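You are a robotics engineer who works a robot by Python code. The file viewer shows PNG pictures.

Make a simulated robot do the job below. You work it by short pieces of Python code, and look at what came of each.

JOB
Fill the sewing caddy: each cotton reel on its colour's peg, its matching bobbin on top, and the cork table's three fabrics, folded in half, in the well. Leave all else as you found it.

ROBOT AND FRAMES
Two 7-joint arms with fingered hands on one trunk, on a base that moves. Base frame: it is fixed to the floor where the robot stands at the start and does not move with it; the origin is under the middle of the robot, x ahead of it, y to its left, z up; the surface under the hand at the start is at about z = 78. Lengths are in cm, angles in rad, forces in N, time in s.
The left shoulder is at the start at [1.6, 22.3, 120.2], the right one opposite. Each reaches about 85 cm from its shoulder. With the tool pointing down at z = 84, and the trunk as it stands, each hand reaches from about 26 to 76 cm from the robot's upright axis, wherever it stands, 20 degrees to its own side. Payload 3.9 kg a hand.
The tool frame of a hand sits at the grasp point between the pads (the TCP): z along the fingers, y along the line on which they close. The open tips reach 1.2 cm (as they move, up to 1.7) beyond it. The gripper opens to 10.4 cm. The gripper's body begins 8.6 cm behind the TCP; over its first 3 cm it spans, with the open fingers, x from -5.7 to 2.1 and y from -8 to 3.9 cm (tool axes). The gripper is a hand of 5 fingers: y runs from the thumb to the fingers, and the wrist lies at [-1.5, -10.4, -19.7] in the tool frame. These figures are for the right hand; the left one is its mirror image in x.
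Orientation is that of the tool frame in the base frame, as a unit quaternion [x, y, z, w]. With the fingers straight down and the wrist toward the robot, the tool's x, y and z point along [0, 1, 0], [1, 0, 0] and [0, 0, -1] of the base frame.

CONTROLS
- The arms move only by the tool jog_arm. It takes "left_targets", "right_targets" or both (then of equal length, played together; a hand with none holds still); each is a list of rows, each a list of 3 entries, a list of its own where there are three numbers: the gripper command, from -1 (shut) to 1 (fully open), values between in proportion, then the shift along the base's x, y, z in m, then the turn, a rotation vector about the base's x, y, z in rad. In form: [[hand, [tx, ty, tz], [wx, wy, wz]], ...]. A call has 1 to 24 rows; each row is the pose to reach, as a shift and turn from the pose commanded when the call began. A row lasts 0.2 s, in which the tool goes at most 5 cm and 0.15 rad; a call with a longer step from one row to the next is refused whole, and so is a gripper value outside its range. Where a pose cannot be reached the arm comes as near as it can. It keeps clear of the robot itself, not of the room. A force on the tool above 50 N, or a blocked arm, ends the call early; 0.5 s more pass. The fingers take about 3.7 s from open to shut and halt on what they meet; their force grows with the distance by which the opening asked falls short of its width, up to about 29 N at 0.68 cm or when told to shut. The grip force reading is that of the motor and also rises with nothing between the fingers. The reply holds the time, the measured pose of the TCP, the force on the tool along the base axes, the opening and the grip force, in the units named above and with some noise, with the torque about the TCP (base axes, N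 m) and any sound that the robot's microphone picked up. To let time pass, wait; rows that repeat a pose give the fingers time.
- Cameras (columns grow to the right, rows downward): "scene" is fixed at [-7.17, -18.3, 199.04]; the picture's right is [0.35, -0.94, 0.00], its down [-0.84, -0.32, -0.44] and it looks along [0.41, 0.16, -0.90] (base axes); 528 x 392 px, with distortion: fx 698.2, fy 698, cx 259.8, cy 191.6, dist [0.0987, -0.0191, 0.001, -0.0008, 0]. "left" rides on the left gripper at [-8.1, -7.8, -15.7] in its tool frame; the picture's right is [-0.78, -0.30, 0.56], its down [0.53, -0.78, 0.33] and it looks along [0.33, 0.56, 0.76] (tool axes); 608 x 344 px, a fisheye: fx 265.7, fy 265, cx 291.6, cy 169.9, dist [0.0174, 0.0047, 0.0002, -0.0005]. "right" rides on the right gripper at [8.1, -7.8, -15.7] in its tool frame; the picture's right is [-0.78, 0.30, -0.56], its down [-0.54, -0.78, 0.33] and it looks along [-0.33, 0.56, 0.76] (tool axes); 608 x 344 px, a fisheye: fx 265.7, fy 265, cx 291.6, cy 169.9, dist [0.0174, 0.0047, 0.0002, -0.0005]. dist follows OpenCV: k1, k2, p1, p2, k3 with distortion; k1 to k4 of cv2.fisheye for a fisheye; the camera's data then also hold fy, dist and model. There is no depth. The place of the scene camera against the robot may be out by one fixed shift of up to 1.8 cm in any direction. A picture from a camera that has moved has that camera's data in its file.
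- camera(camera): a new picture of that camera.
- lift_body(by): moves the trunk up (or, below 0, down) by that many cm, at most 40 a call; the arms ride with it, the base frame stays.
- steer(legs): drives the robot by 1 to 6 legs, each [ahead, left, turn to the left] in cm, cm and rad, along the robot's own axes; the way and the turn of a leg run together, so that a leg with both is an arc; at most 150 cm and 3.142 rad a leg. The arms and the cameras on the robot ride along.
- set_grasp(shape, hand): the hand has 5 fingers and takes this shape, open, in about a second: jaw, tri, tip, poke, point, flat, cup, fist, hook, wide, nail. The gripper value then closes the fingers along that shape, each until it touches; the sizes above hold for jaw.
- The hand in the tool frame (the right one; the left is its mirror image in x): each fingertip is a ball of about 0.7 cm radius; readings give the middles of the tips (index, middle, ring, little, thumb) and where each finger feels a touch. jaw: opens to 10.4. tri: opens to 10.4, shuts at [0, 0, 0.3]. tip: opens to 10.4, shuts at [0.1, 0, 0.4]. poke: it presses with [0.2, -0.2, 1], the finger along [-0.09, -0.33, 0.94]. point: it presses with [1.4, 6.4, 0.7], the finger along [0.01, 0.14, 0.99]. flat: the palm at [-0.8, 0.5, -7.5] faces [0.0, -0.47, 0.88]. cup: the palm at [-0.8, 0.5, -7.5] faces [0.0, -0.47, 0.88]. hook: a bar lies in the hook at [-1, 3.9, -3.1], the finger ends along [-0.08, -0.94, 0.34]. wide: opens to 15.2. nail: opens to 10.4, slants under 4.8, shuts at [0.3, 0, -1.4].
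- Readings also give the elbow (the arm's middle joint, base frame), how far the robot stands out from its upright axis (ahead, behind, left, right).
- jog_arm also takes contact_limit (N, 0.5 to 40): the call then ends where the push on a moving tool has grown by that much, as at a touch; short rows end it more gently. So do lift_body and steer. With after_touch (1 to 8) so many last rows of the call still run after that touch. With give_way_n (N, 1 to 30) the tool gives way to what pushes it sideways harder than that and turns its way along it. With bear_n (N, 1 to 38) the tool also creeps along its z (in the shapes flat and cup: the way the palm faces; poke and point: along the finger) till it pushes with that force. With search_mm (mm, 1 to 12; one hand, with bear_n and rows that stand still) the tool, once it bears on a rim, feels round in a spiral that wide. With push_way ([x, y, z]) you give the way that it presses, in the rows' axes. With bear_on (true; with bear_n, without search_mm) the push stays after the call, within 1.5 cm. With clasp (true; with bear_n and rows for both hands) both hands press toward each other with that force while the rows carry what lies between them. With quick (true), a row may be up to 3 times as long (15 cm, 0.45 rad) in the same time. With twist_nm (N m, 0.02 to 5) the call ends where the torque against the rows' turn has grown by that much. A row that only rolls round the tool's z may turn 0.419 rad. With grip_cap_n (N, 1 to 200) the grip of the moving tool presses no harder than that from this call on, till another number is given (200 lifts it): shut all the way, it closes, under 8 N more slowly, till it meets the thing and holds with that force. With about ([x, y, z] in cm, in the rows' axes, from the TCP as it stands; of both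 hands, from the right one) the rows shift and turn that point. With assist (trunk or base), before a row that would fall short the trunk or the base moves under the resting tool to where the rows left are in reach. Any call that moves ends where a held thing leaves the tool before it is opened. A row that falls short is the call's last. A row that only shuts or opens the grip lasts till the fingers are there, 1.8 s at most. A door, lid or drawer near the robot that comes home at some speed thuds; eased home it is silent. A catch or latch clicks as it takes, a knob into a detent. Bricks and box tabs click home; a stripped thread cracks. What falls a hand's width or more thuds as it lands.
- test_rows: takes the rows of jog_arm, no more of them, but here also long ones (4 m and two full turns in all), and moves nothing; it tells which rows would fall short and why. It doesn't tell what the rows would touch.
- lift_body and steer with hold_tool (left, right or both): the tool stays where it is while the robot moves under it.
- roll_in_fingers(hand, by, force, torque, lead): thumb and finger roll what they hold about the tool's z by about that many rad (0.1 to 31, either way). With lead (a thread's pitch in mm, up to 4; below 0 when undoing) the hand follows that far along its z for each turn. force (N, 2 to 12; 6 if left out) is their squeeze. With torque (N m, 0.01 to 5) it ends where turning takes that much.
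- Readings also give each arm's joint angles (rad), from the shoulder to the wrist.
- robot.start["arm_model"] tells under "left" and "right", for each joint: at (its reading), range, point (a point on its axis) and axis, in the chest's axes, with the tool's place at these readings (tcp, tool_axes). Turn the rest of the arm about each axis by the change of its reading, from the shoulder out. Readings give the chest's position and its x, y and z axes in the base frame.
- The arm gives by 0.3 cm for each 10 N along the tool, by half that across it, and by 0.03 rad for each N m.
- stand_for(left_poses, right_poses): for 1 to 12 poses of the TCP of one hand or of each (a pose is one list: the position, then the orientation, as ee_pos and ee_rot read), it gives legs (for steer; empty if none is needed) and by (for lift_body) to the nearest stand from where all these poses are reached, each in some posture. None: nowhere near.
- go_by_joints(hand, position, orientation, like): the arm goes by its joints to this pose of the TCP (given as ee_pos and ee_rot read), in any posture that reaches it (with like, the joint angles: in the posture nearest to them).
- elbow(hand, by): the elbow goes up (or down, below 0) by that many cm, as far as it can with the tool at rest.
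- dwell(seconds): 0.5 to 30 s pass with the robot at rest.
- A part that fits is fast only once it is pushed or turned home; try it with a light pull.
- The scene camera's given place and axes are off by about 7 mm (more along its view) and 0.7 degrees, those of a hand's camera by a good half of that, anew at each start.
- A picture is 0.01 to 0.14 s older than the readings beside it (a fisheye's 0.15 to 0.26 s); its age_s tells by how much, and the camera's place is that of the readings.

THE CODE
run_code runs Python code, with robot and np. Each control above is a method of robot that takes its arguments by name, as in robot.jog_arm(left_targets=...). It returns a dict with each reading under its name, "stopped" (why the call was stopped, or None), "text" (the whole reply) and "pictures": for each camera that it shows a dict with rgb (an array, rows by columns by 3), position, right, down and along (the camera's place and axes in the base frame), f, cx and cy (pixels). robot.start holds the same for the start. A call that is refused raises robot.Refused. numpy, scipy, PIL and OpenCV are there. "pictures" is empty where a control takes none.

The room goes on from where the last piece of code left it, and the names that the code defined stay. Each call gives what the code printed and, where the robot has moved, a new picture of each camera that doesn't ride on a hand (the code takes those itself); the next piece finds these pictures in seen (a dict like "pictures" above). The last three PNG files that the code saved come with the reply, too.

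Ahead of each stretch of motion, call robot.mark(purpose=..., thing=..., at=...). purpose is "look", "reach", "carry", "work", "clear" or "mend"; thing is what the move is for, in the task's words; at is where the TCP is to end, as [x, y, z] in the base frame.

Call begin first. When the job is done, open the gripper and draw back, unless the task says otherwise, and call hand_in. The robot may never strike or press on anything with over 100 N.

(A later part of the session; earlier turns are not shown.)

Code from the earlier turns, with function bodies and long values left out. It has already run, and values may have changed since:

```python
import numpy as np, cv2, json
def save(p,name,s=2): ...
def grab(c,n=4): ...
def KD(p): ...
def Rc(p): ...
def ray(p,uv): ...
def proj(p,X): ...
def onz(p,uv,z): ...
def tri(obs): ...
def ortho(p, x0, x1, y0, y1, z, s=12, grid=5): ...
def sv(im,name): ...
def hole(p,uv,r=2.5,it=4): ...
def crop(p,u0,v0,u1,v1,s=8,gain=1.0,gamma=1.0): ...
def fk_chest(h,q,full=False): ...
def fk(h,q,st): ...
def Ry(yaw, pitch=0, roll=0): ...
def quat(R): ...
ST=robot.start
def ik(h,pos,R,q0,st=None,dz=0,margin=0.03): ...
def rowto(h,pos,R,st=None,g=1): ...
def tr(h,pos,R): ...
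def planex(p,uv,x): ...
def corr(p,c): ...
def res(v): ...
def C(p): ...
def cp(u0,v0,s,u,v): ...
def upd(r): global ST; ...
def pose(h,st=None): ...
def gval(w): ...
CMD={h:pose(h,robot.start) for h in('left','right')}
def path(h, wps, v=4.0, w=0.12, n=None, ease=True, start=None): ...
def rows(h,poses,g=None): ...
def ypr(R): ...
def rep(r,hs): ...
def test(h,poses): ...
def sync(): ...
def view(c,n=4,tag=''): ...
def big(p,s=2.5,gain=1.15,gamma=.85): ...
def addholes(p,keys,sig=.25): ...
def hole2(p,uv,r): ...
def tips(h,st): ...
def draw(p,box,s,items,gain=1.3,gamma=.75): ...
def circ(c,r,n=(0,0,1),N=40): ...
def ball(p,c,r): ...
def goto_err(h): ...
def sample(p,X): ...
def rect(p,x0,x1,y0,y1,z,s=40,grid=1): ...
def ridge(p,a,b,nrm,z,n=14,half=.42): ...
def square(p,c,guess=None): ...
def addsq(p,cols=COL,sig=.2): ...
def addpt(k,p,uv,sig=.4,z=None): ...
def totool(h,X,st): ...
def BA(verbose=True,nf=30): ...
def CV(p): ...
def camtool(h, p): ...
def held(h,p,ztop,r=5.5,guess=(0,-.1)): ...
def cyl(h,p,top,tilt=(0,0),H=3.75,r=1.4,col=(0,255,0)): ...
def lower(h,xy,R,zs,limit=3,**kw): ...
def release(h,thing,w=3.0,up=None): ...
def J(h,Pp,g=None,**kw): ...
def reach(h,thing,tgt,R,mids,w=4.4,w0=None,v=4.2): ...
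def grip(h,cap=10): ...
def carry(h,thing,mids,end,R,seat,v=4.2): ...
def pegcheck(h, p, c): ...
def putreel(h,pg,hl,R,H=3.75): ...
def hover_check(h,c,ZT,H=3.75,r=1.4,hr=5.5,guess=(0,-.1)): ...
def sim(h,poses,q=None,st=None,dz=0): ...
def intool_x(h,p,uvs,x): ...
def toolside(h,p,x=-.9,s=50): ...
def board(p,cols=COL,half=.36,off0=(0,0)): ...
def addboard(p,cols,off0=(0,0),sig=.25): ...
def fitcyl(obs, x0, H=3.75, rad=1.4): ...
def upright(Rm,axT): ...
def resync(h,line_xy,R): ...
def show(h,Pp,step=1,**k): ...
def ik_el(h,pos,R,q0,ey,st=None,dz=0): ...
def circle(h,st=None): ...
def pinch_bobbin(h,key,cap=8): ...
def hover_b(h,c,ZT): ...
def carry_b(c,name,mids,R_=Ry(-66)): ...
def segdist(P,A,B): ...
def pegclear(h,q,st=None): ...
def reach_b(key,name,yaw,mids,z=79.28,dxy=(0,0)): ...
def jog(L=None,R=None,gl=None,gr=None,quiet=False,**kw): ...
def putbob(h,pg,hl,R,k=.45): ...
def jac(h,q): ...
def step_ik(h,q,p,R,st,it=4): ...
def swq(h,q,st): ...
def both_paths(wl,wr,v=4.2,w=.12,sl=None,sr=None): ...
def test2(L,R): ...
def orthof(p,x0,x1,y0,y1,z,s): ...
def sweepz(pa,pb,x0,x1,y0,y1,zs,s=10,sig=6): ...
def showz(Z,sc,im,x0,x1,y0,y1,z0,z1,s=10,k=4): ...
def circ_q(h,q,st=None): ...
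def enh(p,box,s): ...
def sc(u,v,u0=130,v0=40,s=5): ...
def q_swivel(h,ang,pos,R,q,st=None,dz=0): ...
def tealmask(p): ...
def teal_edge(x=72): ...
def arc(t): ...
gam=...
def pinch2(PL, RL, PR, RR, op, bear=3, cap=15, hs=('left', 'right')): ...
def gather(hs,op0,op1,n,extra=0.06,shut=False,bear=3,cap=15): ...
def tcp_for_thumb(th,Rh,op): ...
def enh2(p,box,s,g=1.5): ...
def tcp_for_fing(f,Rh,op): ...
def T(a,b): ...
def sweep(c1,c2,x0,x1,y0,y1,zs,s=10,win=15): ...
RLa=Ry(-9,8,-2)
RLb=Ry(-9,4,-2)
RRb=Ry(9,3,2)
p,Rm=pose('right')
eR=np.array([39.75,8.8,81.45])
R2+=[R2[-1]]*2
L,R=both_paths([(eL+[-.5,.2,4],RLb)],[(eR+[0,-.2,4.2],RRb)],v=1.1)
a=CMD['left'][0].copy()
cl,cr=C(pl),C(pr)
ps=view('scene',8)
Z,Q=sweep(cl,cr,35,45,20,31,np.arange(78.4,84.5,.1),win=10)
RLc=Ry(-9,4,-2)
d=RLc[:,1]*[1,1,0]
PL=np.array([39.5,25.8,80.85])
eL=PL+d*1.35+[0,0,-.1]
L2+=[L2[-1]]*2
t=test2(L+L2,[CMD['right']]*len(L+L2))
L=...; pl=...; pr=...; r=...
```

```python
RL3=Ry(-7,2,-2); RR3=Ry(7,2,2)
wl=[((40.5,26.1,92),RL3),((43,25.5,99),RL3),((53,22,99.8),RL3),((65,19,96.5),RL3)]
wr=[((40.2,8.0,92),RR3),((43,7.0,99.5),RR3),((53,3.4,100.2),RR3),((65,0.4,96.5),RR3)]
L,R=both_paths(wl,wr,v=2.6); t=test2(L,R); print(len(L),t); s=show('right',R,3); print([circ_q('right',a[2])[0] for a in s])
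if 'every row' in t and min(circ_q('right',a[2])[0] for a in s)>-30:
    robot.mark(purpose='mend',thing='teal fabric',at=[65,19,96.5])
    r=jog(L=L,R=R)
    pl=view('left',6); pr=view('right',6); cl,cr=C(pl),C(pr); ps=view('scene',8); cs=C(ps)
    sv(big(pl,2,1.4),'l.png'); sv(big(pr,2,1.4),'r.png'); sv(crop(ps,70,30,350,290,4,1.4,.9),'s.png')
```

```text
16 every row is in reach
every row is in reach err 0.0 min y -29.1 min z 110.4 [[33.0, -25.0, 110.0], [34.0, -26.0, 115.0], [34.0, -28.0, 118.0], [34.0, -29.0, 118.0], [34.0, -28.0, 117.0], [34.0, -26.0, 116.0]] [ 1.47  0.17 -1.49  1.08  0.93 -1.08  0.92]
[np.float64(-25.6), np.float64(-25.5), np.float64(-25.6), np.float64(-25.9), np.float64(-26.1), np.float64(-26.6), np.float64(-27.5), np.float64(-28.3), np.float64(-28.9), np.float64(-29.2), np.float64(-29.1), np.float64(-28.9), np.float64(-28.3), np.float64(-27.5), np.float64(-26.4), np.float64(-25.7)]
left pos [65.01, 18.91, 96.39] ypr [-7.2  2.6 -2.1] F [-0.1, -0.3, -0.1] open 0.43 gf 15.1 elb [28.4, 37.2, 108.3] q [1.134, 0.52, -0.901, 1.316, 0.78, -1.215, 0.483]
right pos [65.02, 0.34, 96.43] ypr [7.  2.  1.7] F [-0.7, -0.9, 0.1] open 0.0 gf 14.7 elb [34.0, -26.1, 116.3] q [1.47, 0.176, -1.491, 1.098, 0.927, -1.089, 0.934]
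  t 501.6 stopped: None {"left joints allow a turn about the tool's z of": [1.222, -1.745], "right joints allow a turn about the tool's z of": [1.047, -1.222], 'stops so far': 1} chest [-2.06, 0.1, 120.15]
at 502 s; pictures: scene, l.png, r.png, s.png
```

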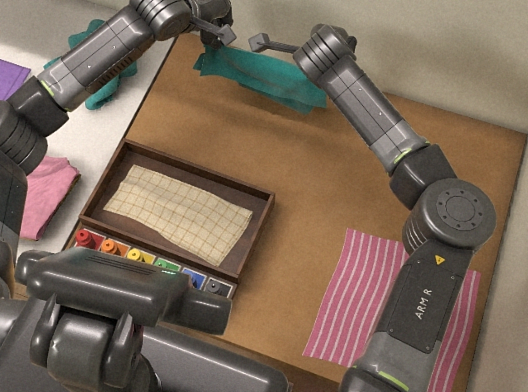

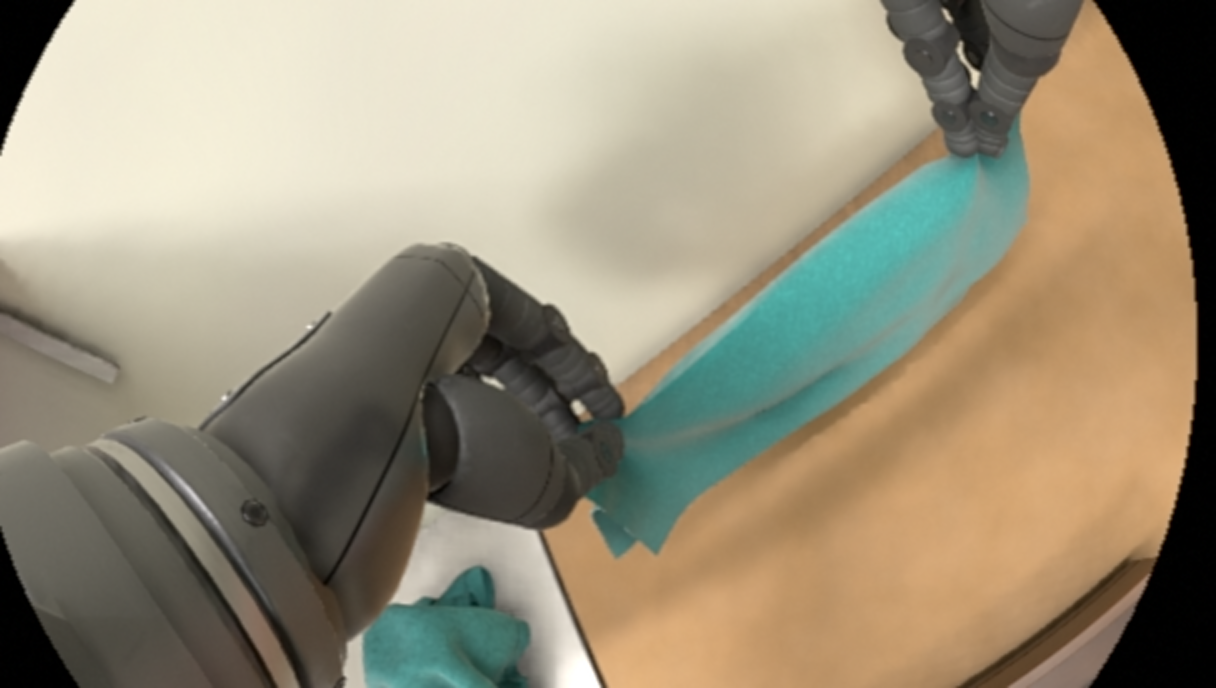

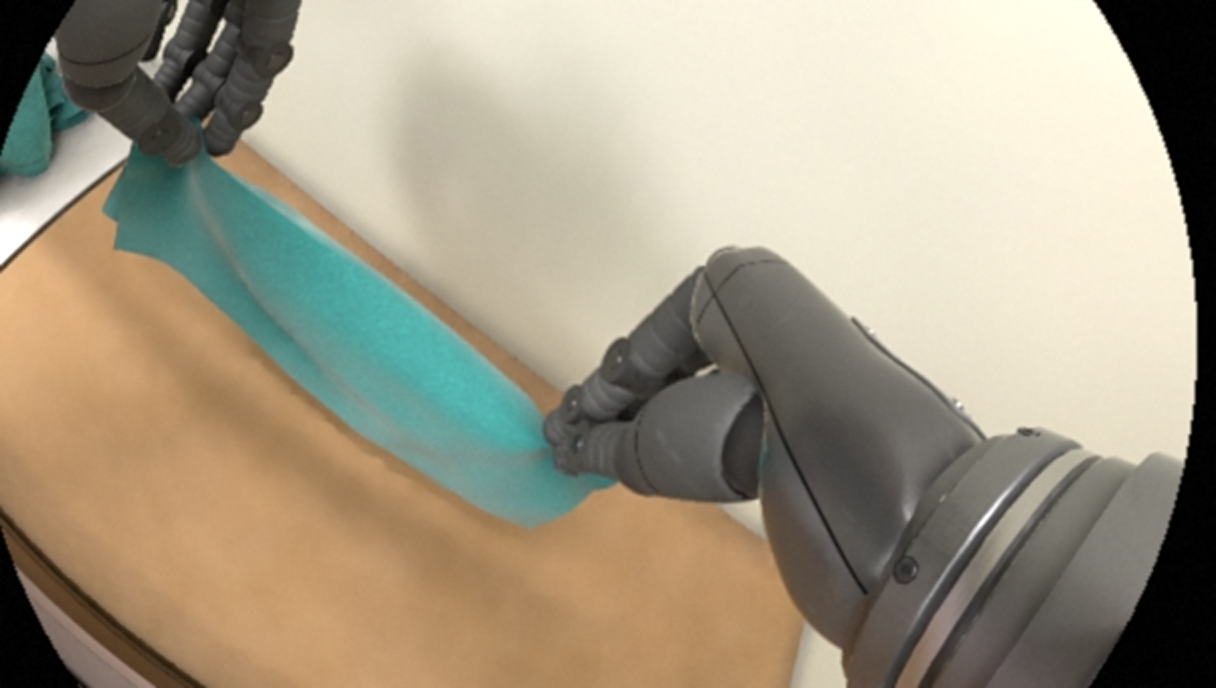

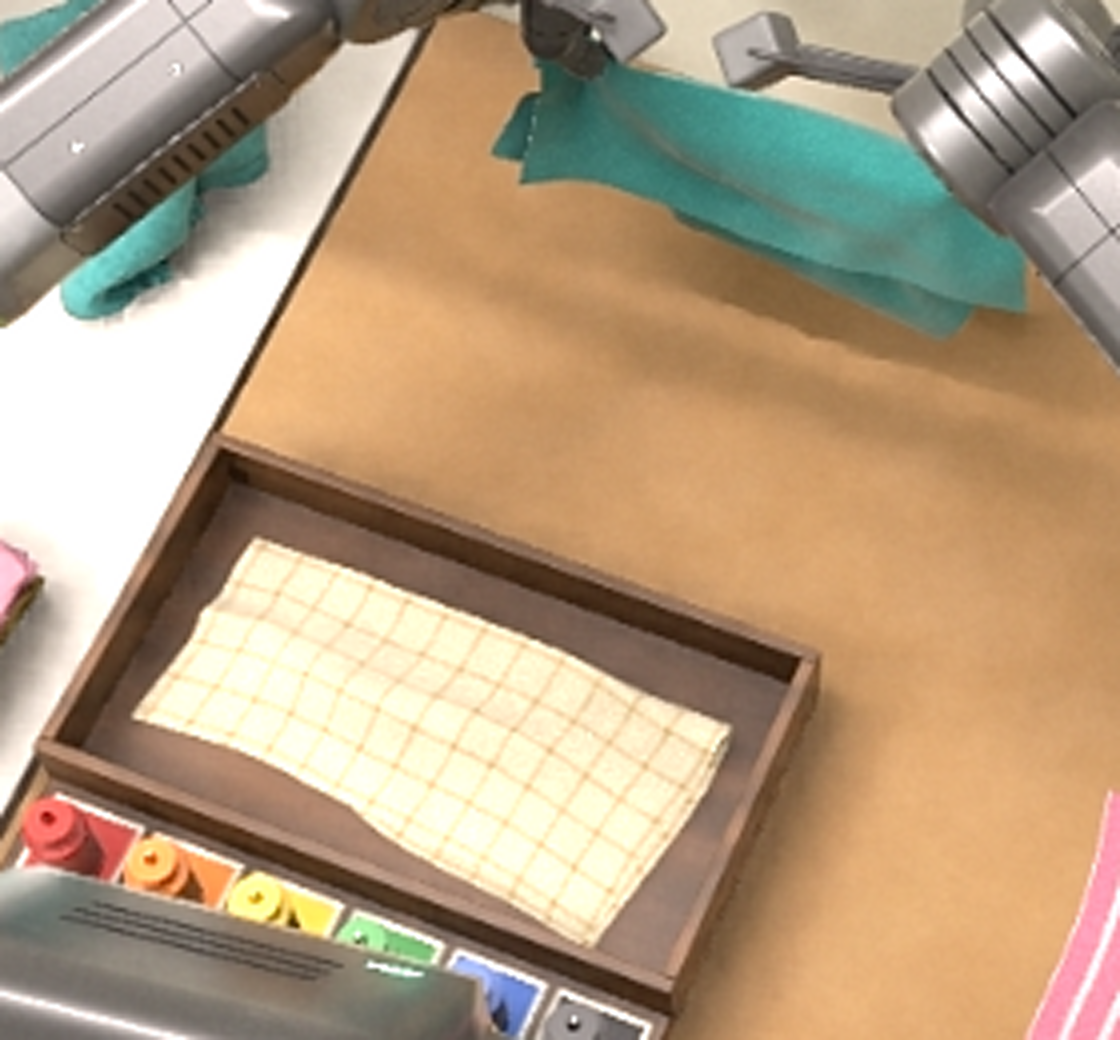

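```python
prof=[(67.5,95.0),(67.5,92.5),(65.5,89),(62,85.3),(58.3,82.0),(55.3,80.3)]
RL3b=Ry(-7,-2,-2); RR3b=Ry(7,-2,2)
wl=[((x,19,z),RL3 if i<3 else RL3b) for i,(x,z) in enumerate(prof)]; wr=[((x,0.4,z),RR3 if i<3 else RR3b) for i,(x,z) in enumerate(prof)]
L,R=both_paths(wl,wr,v=1.9); t=test2(L,R); print(len(L),t); s=show('right',R,3); print([circ_q('right',a[2])[0] for a in s])
if 'every row' in t and min(circ_q('right',a[2])[0] for a in s)>-30:
    robot.mark(purpose='mend',thing='teal fabric',at=[55.3,19,80.3])
    r=jog(L=L,R=R)
    pl=view('left',6); pr=view('right',6); cl,cr=C(pl),C(pr); ps=view('scene',8); cs=C(ps)
    for c,n in ((cl,'l'),(cr,'r'),(cs,'s')): sv(gam(ortho(c,50,76,-8,28,78.3,28,2)),n+'.png')
```

```text
14 every row is in reach
every row is in reach err 0.0 min y -28.6 min z 107.7 [[34.0, -25.0, 116.0], [34.0, -23.0, 114.0], [33.0, -25.0, 112.0], [33.0, -26.0, 110.0], [32.0, -28.0, 108.0]] [ 1.2   0.26 -1.62  1.33  0.65 -1.04  1.23]
[np.float64(-25.1), np.float64(-23.7), np.float64(-23.4), np.float64(-23.2), np.float64(-23.9), np.float64(-24.6), np.float64(-24.9), np.float64(-25.2), np.float64(-25.7), np.float64(-26.4), np.float64(-27.0), np.float64(-27.7), np.float64(-28.3), np.float64(-28.6)]
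left pos [55.32, 18.88, 80.18] ypr [-7.3 -1.8 -2.2] F [0.0, -0.2, 0.7] open 0.43 gf 14.8 elb [21.3, 40.2, 101.0] q [0.777, 0.628, -0.958, 1.527, 0.607, -1.058, 0.661]
right pos [55.34, 0.37, 80.21] ypr [ 6.6 -2.   1.9] F [-0.6, -0.6, 0.1] open 0.0 gf 14.7 elb [31.4, -28.6, 107.8] q [1.201, 0.255, -1.618, 1.33, 0.649, -1.042, 1.243]
  t 505.5 stopped: None {"left joints allow a turn about the tool's z of": [1.745, -2.269], "right joints allow a turn about the tool's z of": [1.396, -0.698], 'stops so far': 1} chest [-2.15, 0.1, 120.23]
at 506 s; pictures: scene, l.png, r.png, s.png
```

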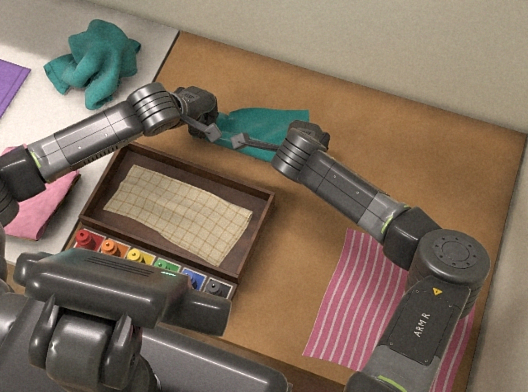

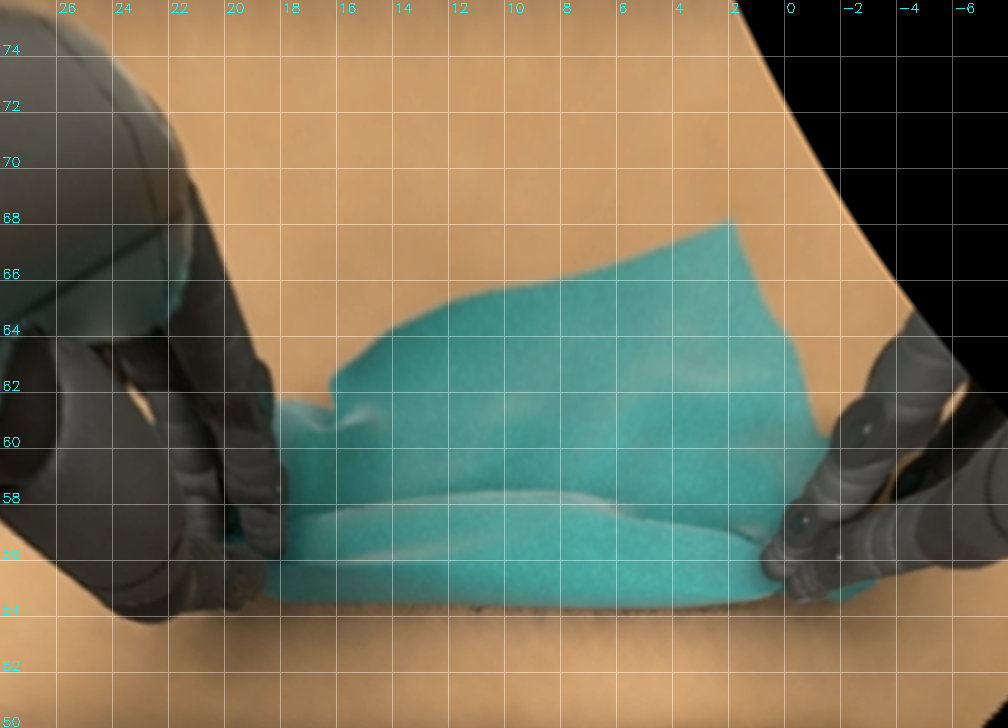

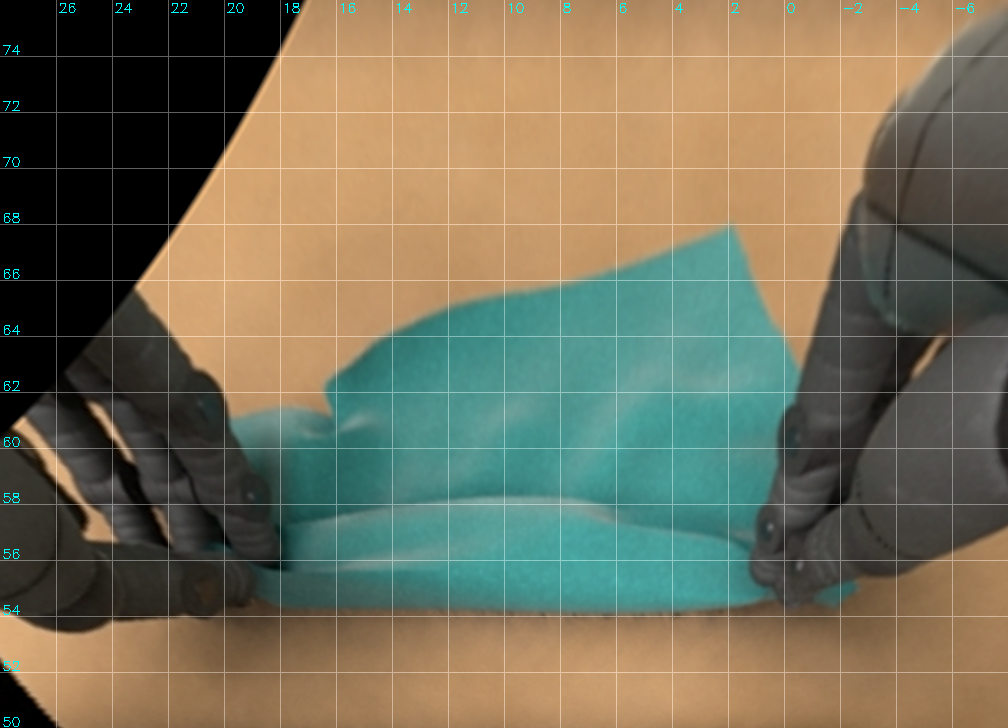

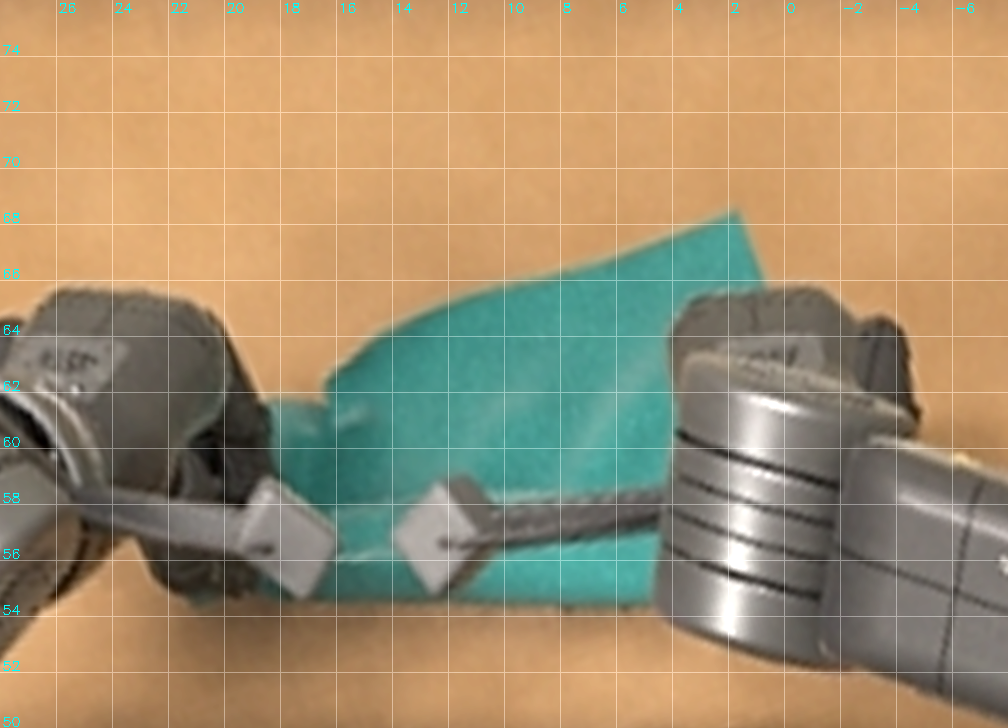

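```python
a,b=CMD['left'][0].copy(),CMD['right'][0].copy()
L=[(a,RL3b),(a+[0,0,.2],RL3b),(a+[0,0,.8],RL3b)]; R=[(b,RR3b),(b+[0,0,.2],RR3b),(b+[0,0,.8],RR3b)]
L2,R2=both_paths([(a+[0,.3,3.5],RL3b),((58,22.5,88),Ry(0,-5,-2))],[(b+[0,0,3.5],RR3b),((63,3,88),Ry(12,-5,2))],v=2.2,sl=L[-1],sr=R[-1])
L+=L2;R+=R2; t=test2(L,R); print(t,len(L))
gs=[gval(min(3.4,1.4+.55*i)) for i in range(len(L))]
robot.mark(purpose='mend',thing='teal fabric',at=[58,22.5,88])
r=jog(L=L,R=R,gl=gs,gr=gs)
pl=view('left',6); pr=view('right',6); cl,cr=C(pl),C(pr); ps=view('scene',8); cs=C(ps)
for c,n in ((cl,'l'),(cr,'r'),(cs,'s')): sv(gam(ortho(c,50,76,-8,28,78.3,28,2)),n+'.png')
```

```text
every row is in reach 10
left pos [57.97, 22.38, 87.86] ypr [-0.  -4.8 -2.4] F [-0.4, 0.1, 0.5] open 3.29 gf 0.1 elb [23.8, 40.9, 104.6] q [0.935, 0.651, -0.909, 1.503, 0.73, -1.258, 0.674]
right pos [63.05, 2.96, 87.95] ypr [11.7 -5.1  1.7] F [-0.6, -1.2, -0.2] open 3.38 gf 0.1 elb [33.5, -22.3, 112.4] q [1.347, 0.061, -1.503, 0.908, 0.986, -1.014, 0.78]
  t 508.7 stopped: None {"left joints allow a turn about the tool's z of": [1.571, -1.92], "right joints allow a turn about the tool's z of": [0.873, -0.873], 'stops so far': 1} chest [-2.1, 0.15, 120.21]
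at 509 s; pictures: scene, l.png, r.png, s.png
```

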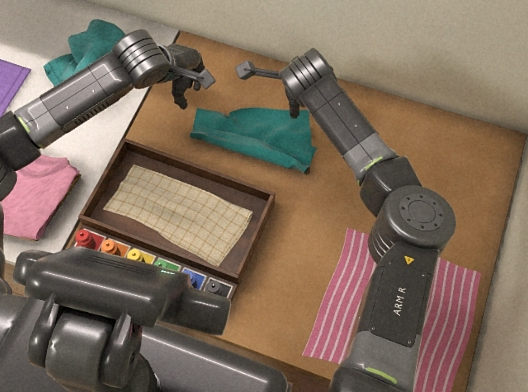

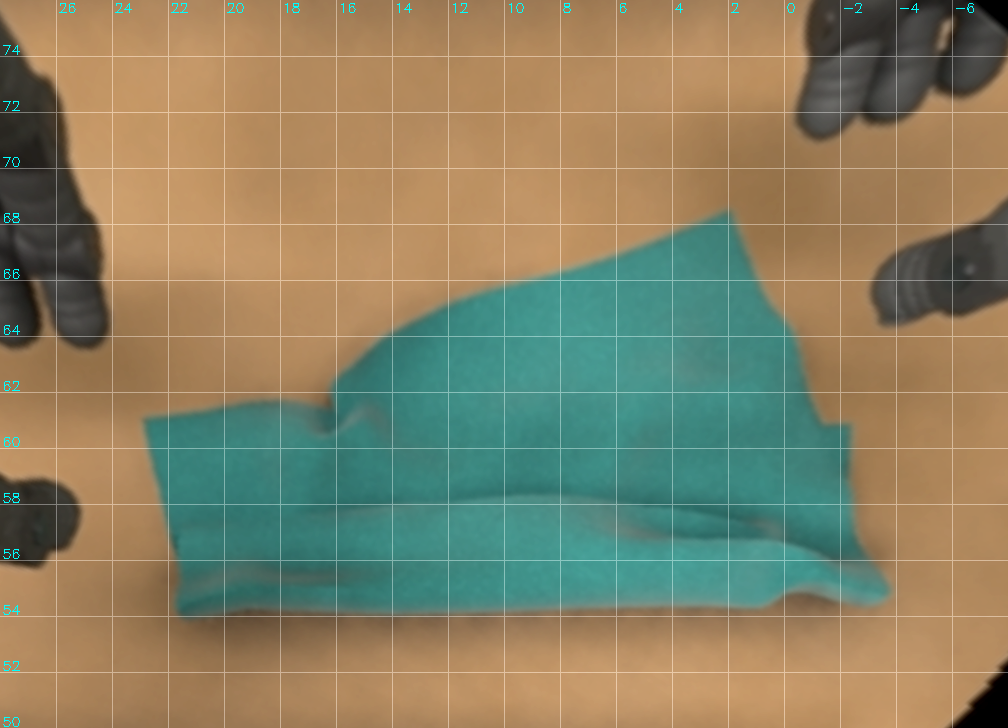

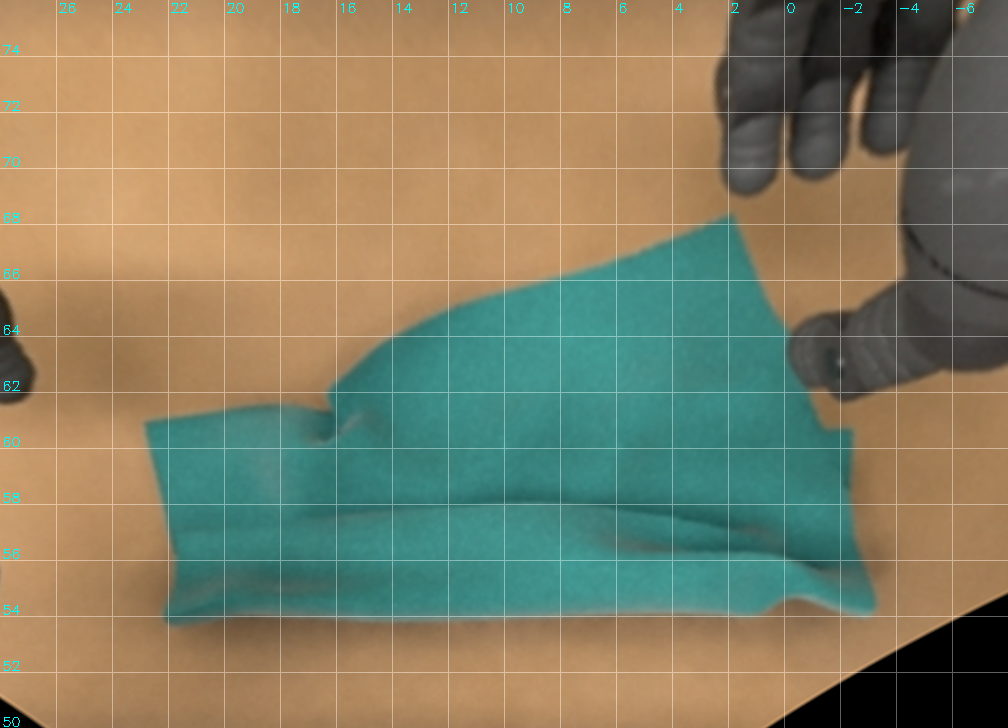

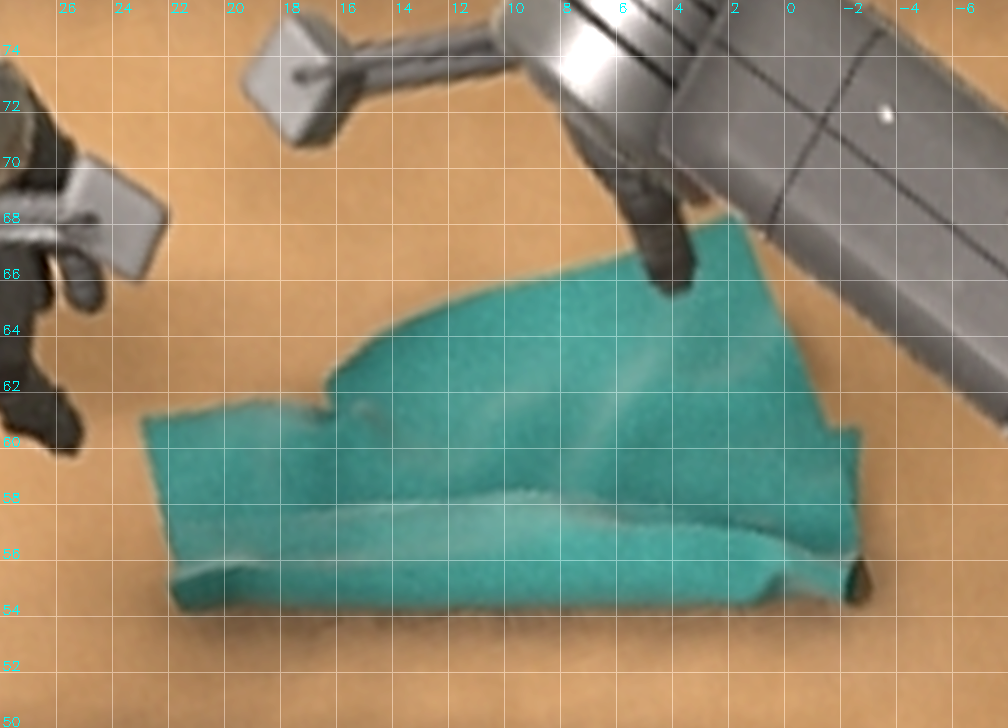

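```python
RL=Ry(6,-9,-1.2); RR=Ry(19,-6,1.2)
PL=tcp_for_fing([60.6,20.1,79.3],RL,1.8); PR=tcp_for_fing([66.55,4.1,79.2],RR,3.3)
L,R=both_paths([(PL+[.5,0,3],RL),(PL,RL)],[(PR+[0,0,3],RR),(PR,RR)],v=2)
dL=np.array([5.6,2.0,0]); u=[.05,.18,.34,.5,.66,.82,.95,1]
t=test2(L+[(PL+dL*k,RL) for k in u],R+[(PR,RR)]*len(u)); print(t)
if 'every row' in t:
    robot.mark(purpose='mend',thing='teal fabric',at=(PL+dL).round(1).tolist())
    r=jog(L=L,R=R,gl=gval(1.8),gr=gval(3.4),quiet=True)
    r=jog(L=[CMD['left']]*5,R=[CMD['right']]*5,bear_n=5,push_way=[0,0,-1],bear_on=True)
    for h in ('left','right'): print(h,r.get(h+'_touch'),tips(h,ST).round(2)[[0,1,4]].tolist())
    a=CMD['left'][0]
    r=jog(L=[(a+dL*k,RL) for k in u],bear_n=5,push_way=[0,0,-1],bear_on=True)
    for h in ('left','right'): print(h,r.get(h+'_touch'),tips(h,ST).round(2)[[0,1,4]].tolist())
    pl=view('left',6); pr=view('right',6); cl,cr=C(pl),C(pr); ps=view('scene',8); cs=C(ps)
    for c,n in ((cl,'l'),(cr,'r'),(cs,'s')): sv(gam(ortho(c,50,76,-8,28,78.3,28,2)),n+'.png')
```

```text
every row is in reach
left pos [59.19, 19.88, 79.49] ypr [ 6.  -8.3 -1.2] F [0.6, 0.4, 4.6] open 1.86 gf 0.1 elb [25.1, 36.0, 101.8] q [0.89, 0.48, -0.96, 1.246, 0.602, -1.176, 0.749]
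right pos [64.55, 3.26, 79.41] ypr [18.8 -5.8  1.2] F [-0.5, -1.9, 5.6] open 3.35 gf 0.0 elb [31.6, -15.2, 108.8] q [1.22, -0.157, -1.433, 0.391, 1.096, -0.773, 0.323]
  t 512.5 stopped: None {'left_mean force': [0.35, 0.6, 3.24], 'left_still pressing with': 5, 'right_mean force': [-0.55, -1.39, 2.93], 'right_still pressing with': 5, "left joints allow a turn about the tool's z of": [1.222, -1.396], "right joints allow a turn about the tool's z of": [0.349, -0.175], 'stops so far': 1} chest [-2.23, 0.11, 120.21]
left None [[60.63, 19.46, 78.87], [60.44, 21.13, 78.83], [57.47, 19.71, 79.51]]
right None [[66.52, 4.55, 78.81], [67.16, 3.0, 78.74], [62.22, 2.51, 79.3]]
left pos [64.74, 21.77, 79.59] ypr [ 5.9 -9.1 -1.6] F [-2.1, 0.1, 5.5] open 1.86 gf 0.1 elb [28.5, 32.1, 104.1] q [1.016, 0.351, -0.932, 0.864, 0.686, -1.061, 0.536]
  t 515.5 stopped: None {'left_still pressing with': 5, 'right_still pressing with': 5, "left joints allow a turn about the tool's z of": [0.698, -0.873], 'stops so far': 1} chest [-2.22, 0.09, 120.21]
left None [[66.22, 21.29, 78.95], [66.17, 23.05, 78.93], [63.02, 21.61, 79.63]]
right None [[66.56, 4.68, 78.78], [67.21, 2.94, 78.75], [62.27, 2.45, 79.31]]
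at 516 s; pictures: scene, l.png, r.png, s.png
```

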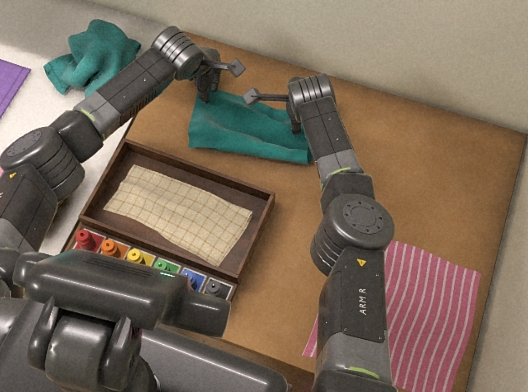

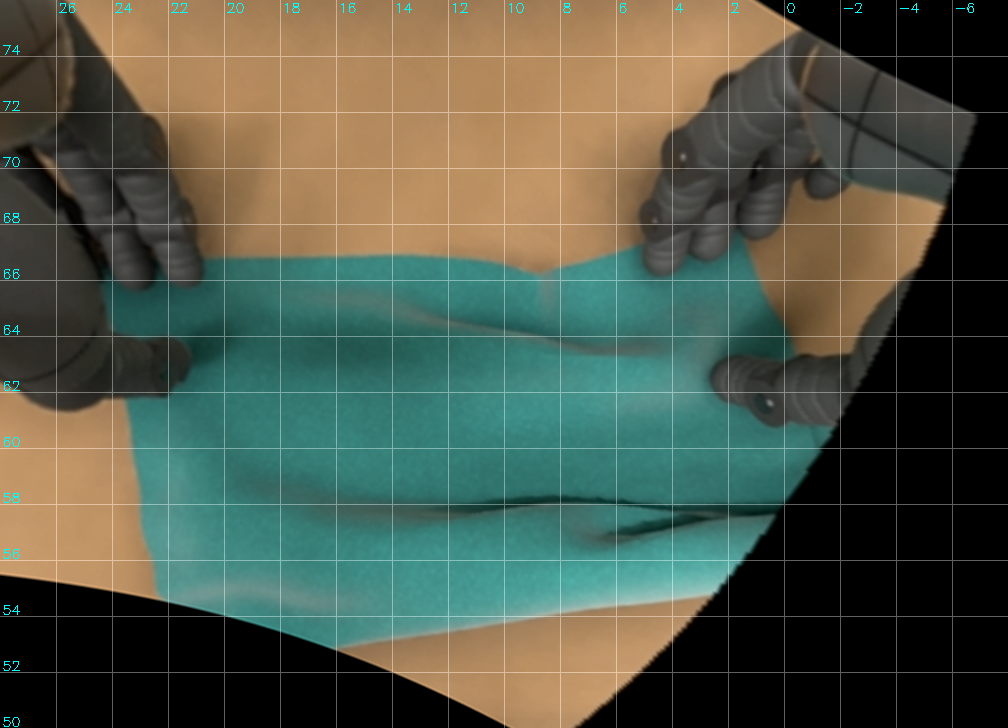

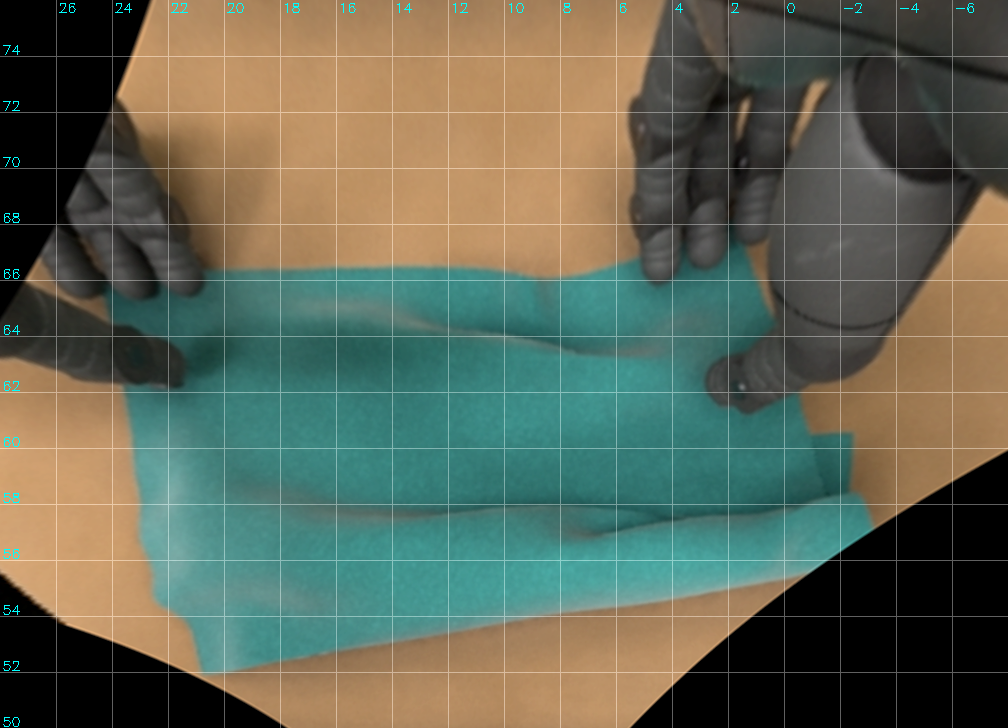

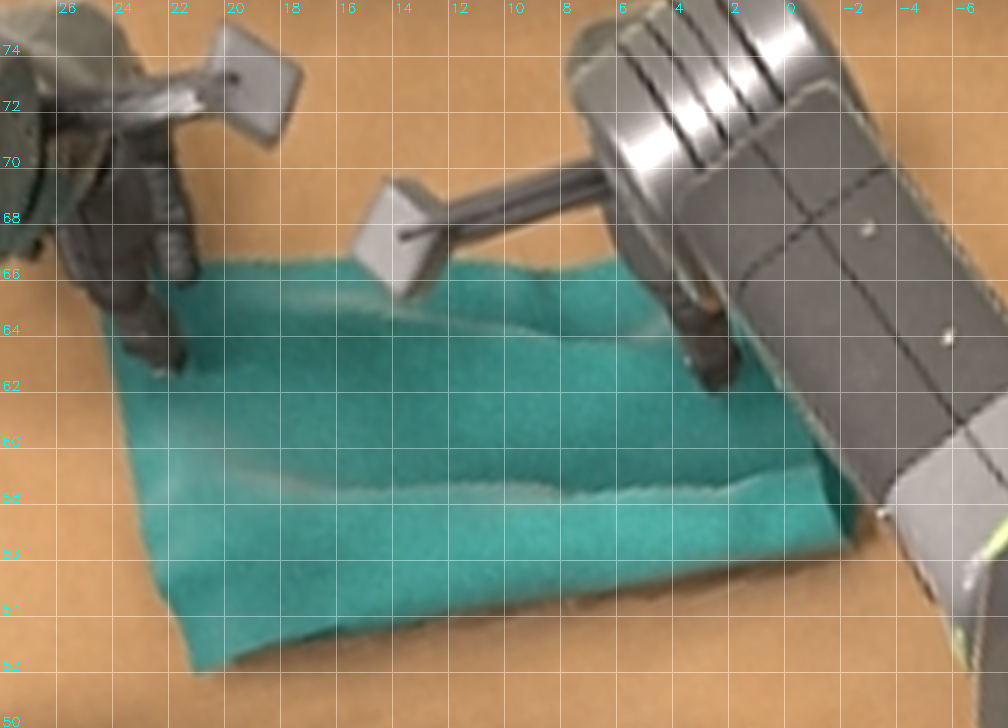

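```python
RL=Ry(5,-7,-1.2)
f=tips('left',ST)[:2].mean(0); print(f)
a=CMD['left'][0].copy(); b=CMD['right'][0].copy()
a1=a+np.array([-.73,-.07,0.03])
dl=Ry(5,0,0)[:,1]; dr=Ry(17,0,0)[:,1]; u=[.1,.3,.55,.8,1]
L=[((a+a1)/2,Ry(5.5,-8,-1.3)),(a1,RL),(a1,RL),(a1,RL)]
robot.mark(purpose='mend',thing='teal fabric',at=(a1-dl*2.5).round(1).tolist())
r=jog(L=L,gl=[gval(2.6),gval(3.3),gval(3.3),gval(3.3)],bear_n=5,push_way=[0,0,-1],bear_on=True,quiet=True)
a=CMD['left'][0].copy(); print(tips('left',ST).round(2)[[0,1,4]].tolist(),r['left_force'])
r=jog(L=[(a-dl*2.6*k,RL) for k in u],R=[(b-dr*2.7*k,RR) for k in u],bear_n=5,push_way=[0,0,-1],bear_on=True)
for h in ('left','right'): print(h,r.get(h+'_touch'),tips(h,ST).round(2)[[0,1,4]].tolist())
pl=view('left',6); pr=view('right',6); cl,cr=C(pl),C(pr)
sv(big(pl,2,1.4),'l.png'); sv(big(pr,2,1.4),'r.png'); sv(gam(ortho(C(view('scene',8)),50,76,-8,28,78.3,28,2)),'s.png')
```

```text
[66.19820703 22.17093455 78.94414109]
[[66.61, 21.32, 78.92], [66.47, 23.07, 78.94], [61.52, 21.64, 79.67]] [-1.1, -0.2, 5.6]
left pos [61.55, 21.51, 79.62] ypr [ 5.1 -6.6 -1.4] F [2.2, 0.6, 4.1] open 3.41 gf 0.0 elb [25.7, 35.5, 102.2] q [0.913, 0.464, -0.934, 1.148, 0.616, -1.107, 0.663]
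right pos [62.03, 2.52, 79.44] ypr [18.8 -5.8  1.2] F [1.7, -0.9, 4.0] open 3.5 gf 0.1 elb [32.0, -21.0, 107.8] q [1.201, 0.019, -1.487, 0.761, 0.969, -0.846, 0.572]
  t 518.4 stopped: None {'left_still pressing with': 5, 'right_still pressing with': 5, "left joints allow a turn about the tool's z of": [1.047, -1.222], "right joints allow a turn about the tool's z of": [0.698, -0.524], 'stops so far': 1} chest [-2.13, 0.12, 120.21]
left None [[64.14, 21.14, 78.91], [63.64, 22.83, 78.95], [59.04, 21.46, 79.61]]
right None [[64.22, 3.95, 78.84], [64.49, 2.2, 78.81], [59.64, 1.77, 79.41]]
at 519 s; pictures: scene, l.png, r.png, s.png
```

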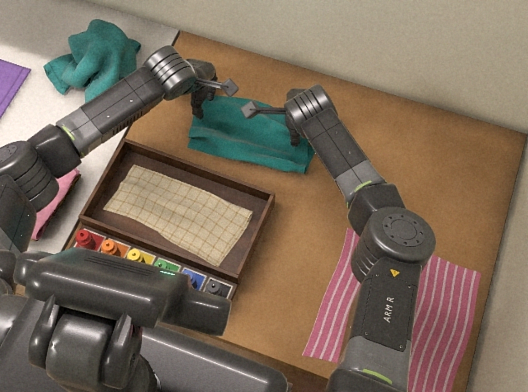

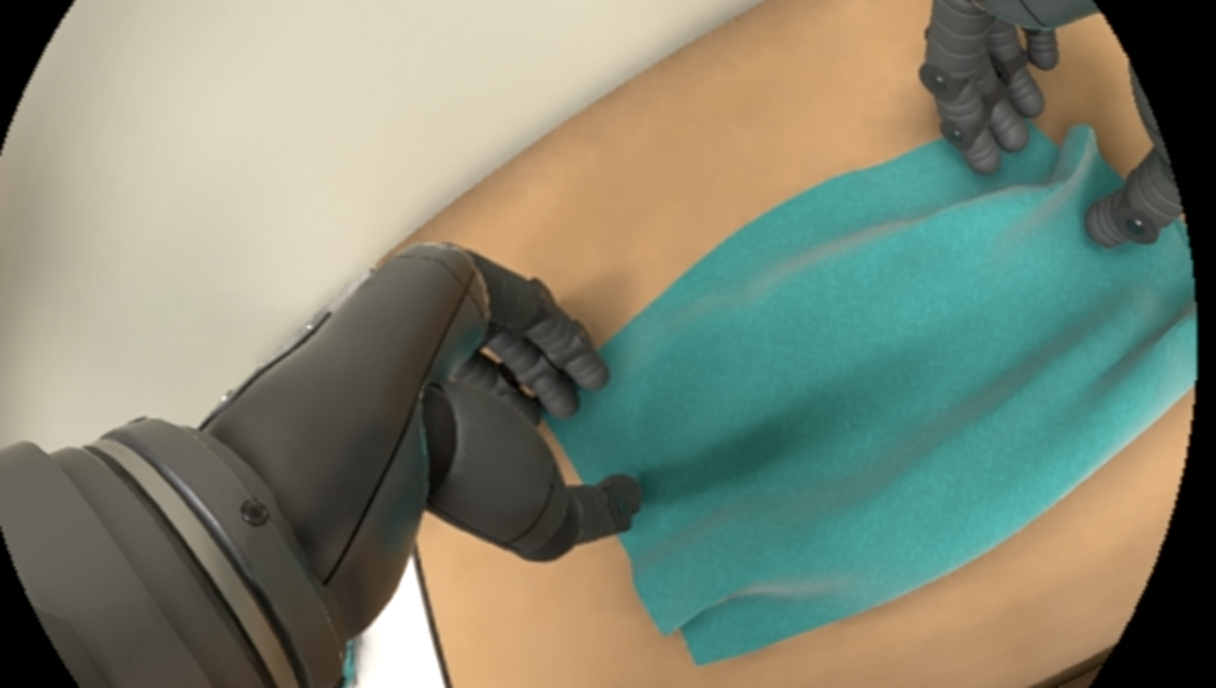

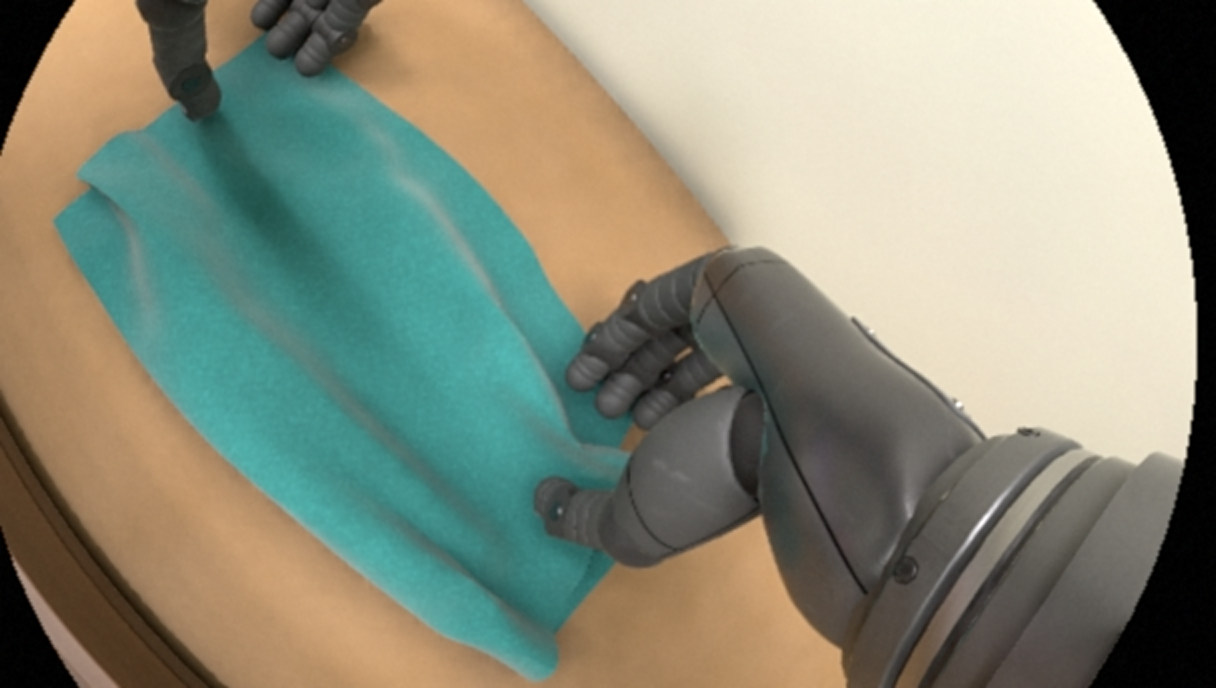

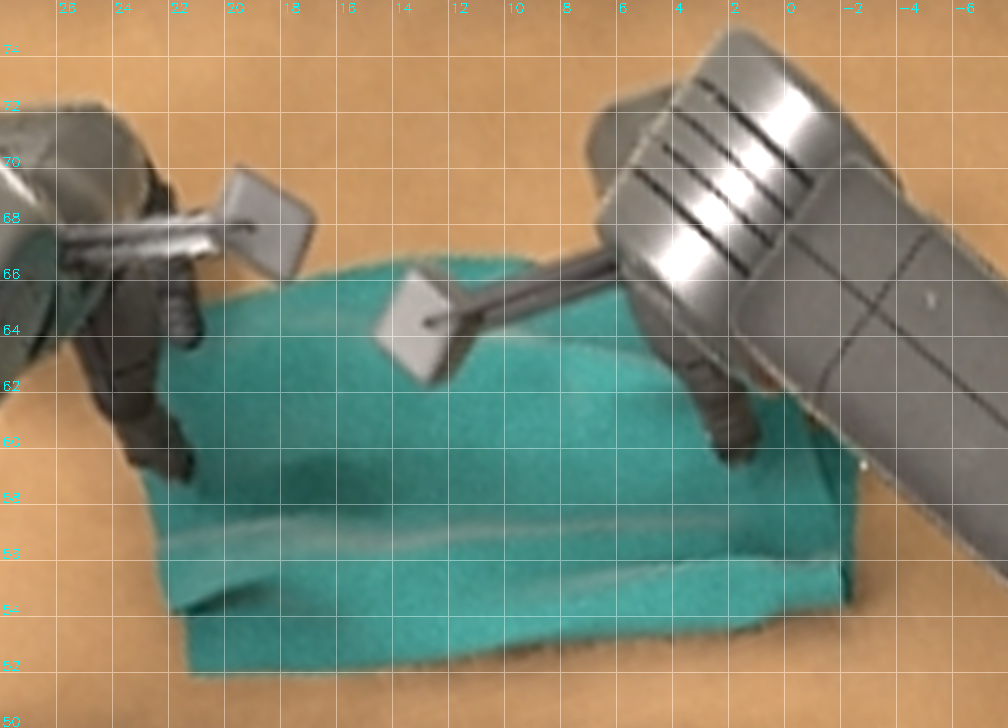

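```python
a=CMD['left'][0].copy(); b=CMD['right'][0].copy()
RR2=Ry(17,1,1.2); RL2=Ry(5,1.8,-0.5)
eR=np.array([62.45,2.65,79.42+.25])
R=path('right',[(b+[0,0,.35],Ry(18,-2,1.2)),(eR,RR2)],n=6,ease=False,w=.2); R+=[R[-1]]*2
PL=np.array([61.3,20.55,80.25])
L=path('left',[(a+[0,0,1.0],Ry(5,-5,-1)),(PL+[0,0,.5],RL2),(PL,RL2)],n=6,ease=False,w=.2); L+=[L[-1]]*2
t=test2(L,R); print(t)
r=jog(L=L,R=R,gl=gval(3.9),gr=-1,grip_cap_n=15)
print(r['right_fingertips'])
for h in ('left','right'):
    p,Rm=pose(h); print(h,(p-CMD[h][0]).round(2)); CMD[h]=(p+[0,0,.05],CMD[h][1])
r=jog(L=[CMD['left']]*6,bear_n=5,push_way=[0,0,-1],bear_on=True)
print(r.get('left_touch'),tips('left',ST).round(2)[[0,1,4]].tolist())
pl=view('left',6); pr=view('right',6); cl,cr=C(pl),C(pr)
sv(big(pl,2,1.4),'l.png'); sv(big(pr,2,1.4),'r.png')
```

```text
every row is in reach
left pos [61.14, 20.6, 80.02] ypr [4.8 1.1 0. ] F [0.3, 0.2, 0.2] open 3.97 gf 0.0 elb [24.1, 36.6, 101.0] q [0.845, 0.503, -0.946, 1.302, 0.445, -1.066, 0.796]
right pos [62.28, 2.62, 79.53] ypr [17.2  0.4  1.3] F [-0.3, -0.6, 2.4] open 0.0 gf 14.8 elb [31.7, -23.1, 107.0] q [1.176, 0.084, -1.511, 0.899, 0.794, -0.791, 0.77]
  t 520.7 stopped: None {'left_mean force': [0.23, 0.2, 0.15], 'right_mean force': [-0.73, -0.67, 1.38], "left joints allow a turn about the tool's z of": [1.396, -1.571], "right joints allow a turn about the tool's z of": [0.873, -0.349], 'stops so far': 1} chest [-2.13, 0.11, 120.21]
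[[0.61, 0.33, 0.3], [-1.09, 0.08, 0.47], [-2.65, -0.01, -0.05], [-4.22, 0.17, -1.18], [-0.05, -0.9, 0.46]]
left [-0.16  0.05 -0.23]
right [-0.17 -0.03 -0.14]
left pos [61.17, 20.49, 79.36] ypr [4.8 1.1 0. ] F [-0.4, 0.4, 5.8] open 4.03 gf 0.1 elb [24.0, 36.4, 100.8] q [0.84, 0.492, -0.946, 1.281, 0.44, -1.049, 0.792]
  t 522.4 stopped: None {'left_mean force': [0.06, 0.15, 1.77], 'left_still pressing with': 5, 'right_mean force': [-0.68, -1.14, 2.05], "left joints allow a turn about the tool's z of": [1.396, -1.396], 'stops so far': 1} chest [-2.22, 0.08, 120.22]
None [[63.82, 20.12, 79.07], [63.63, 21.83, 79.07], [58.43, 20.27, 78.97]]
at 522 s; pictures: scene, l.png, r.png
```

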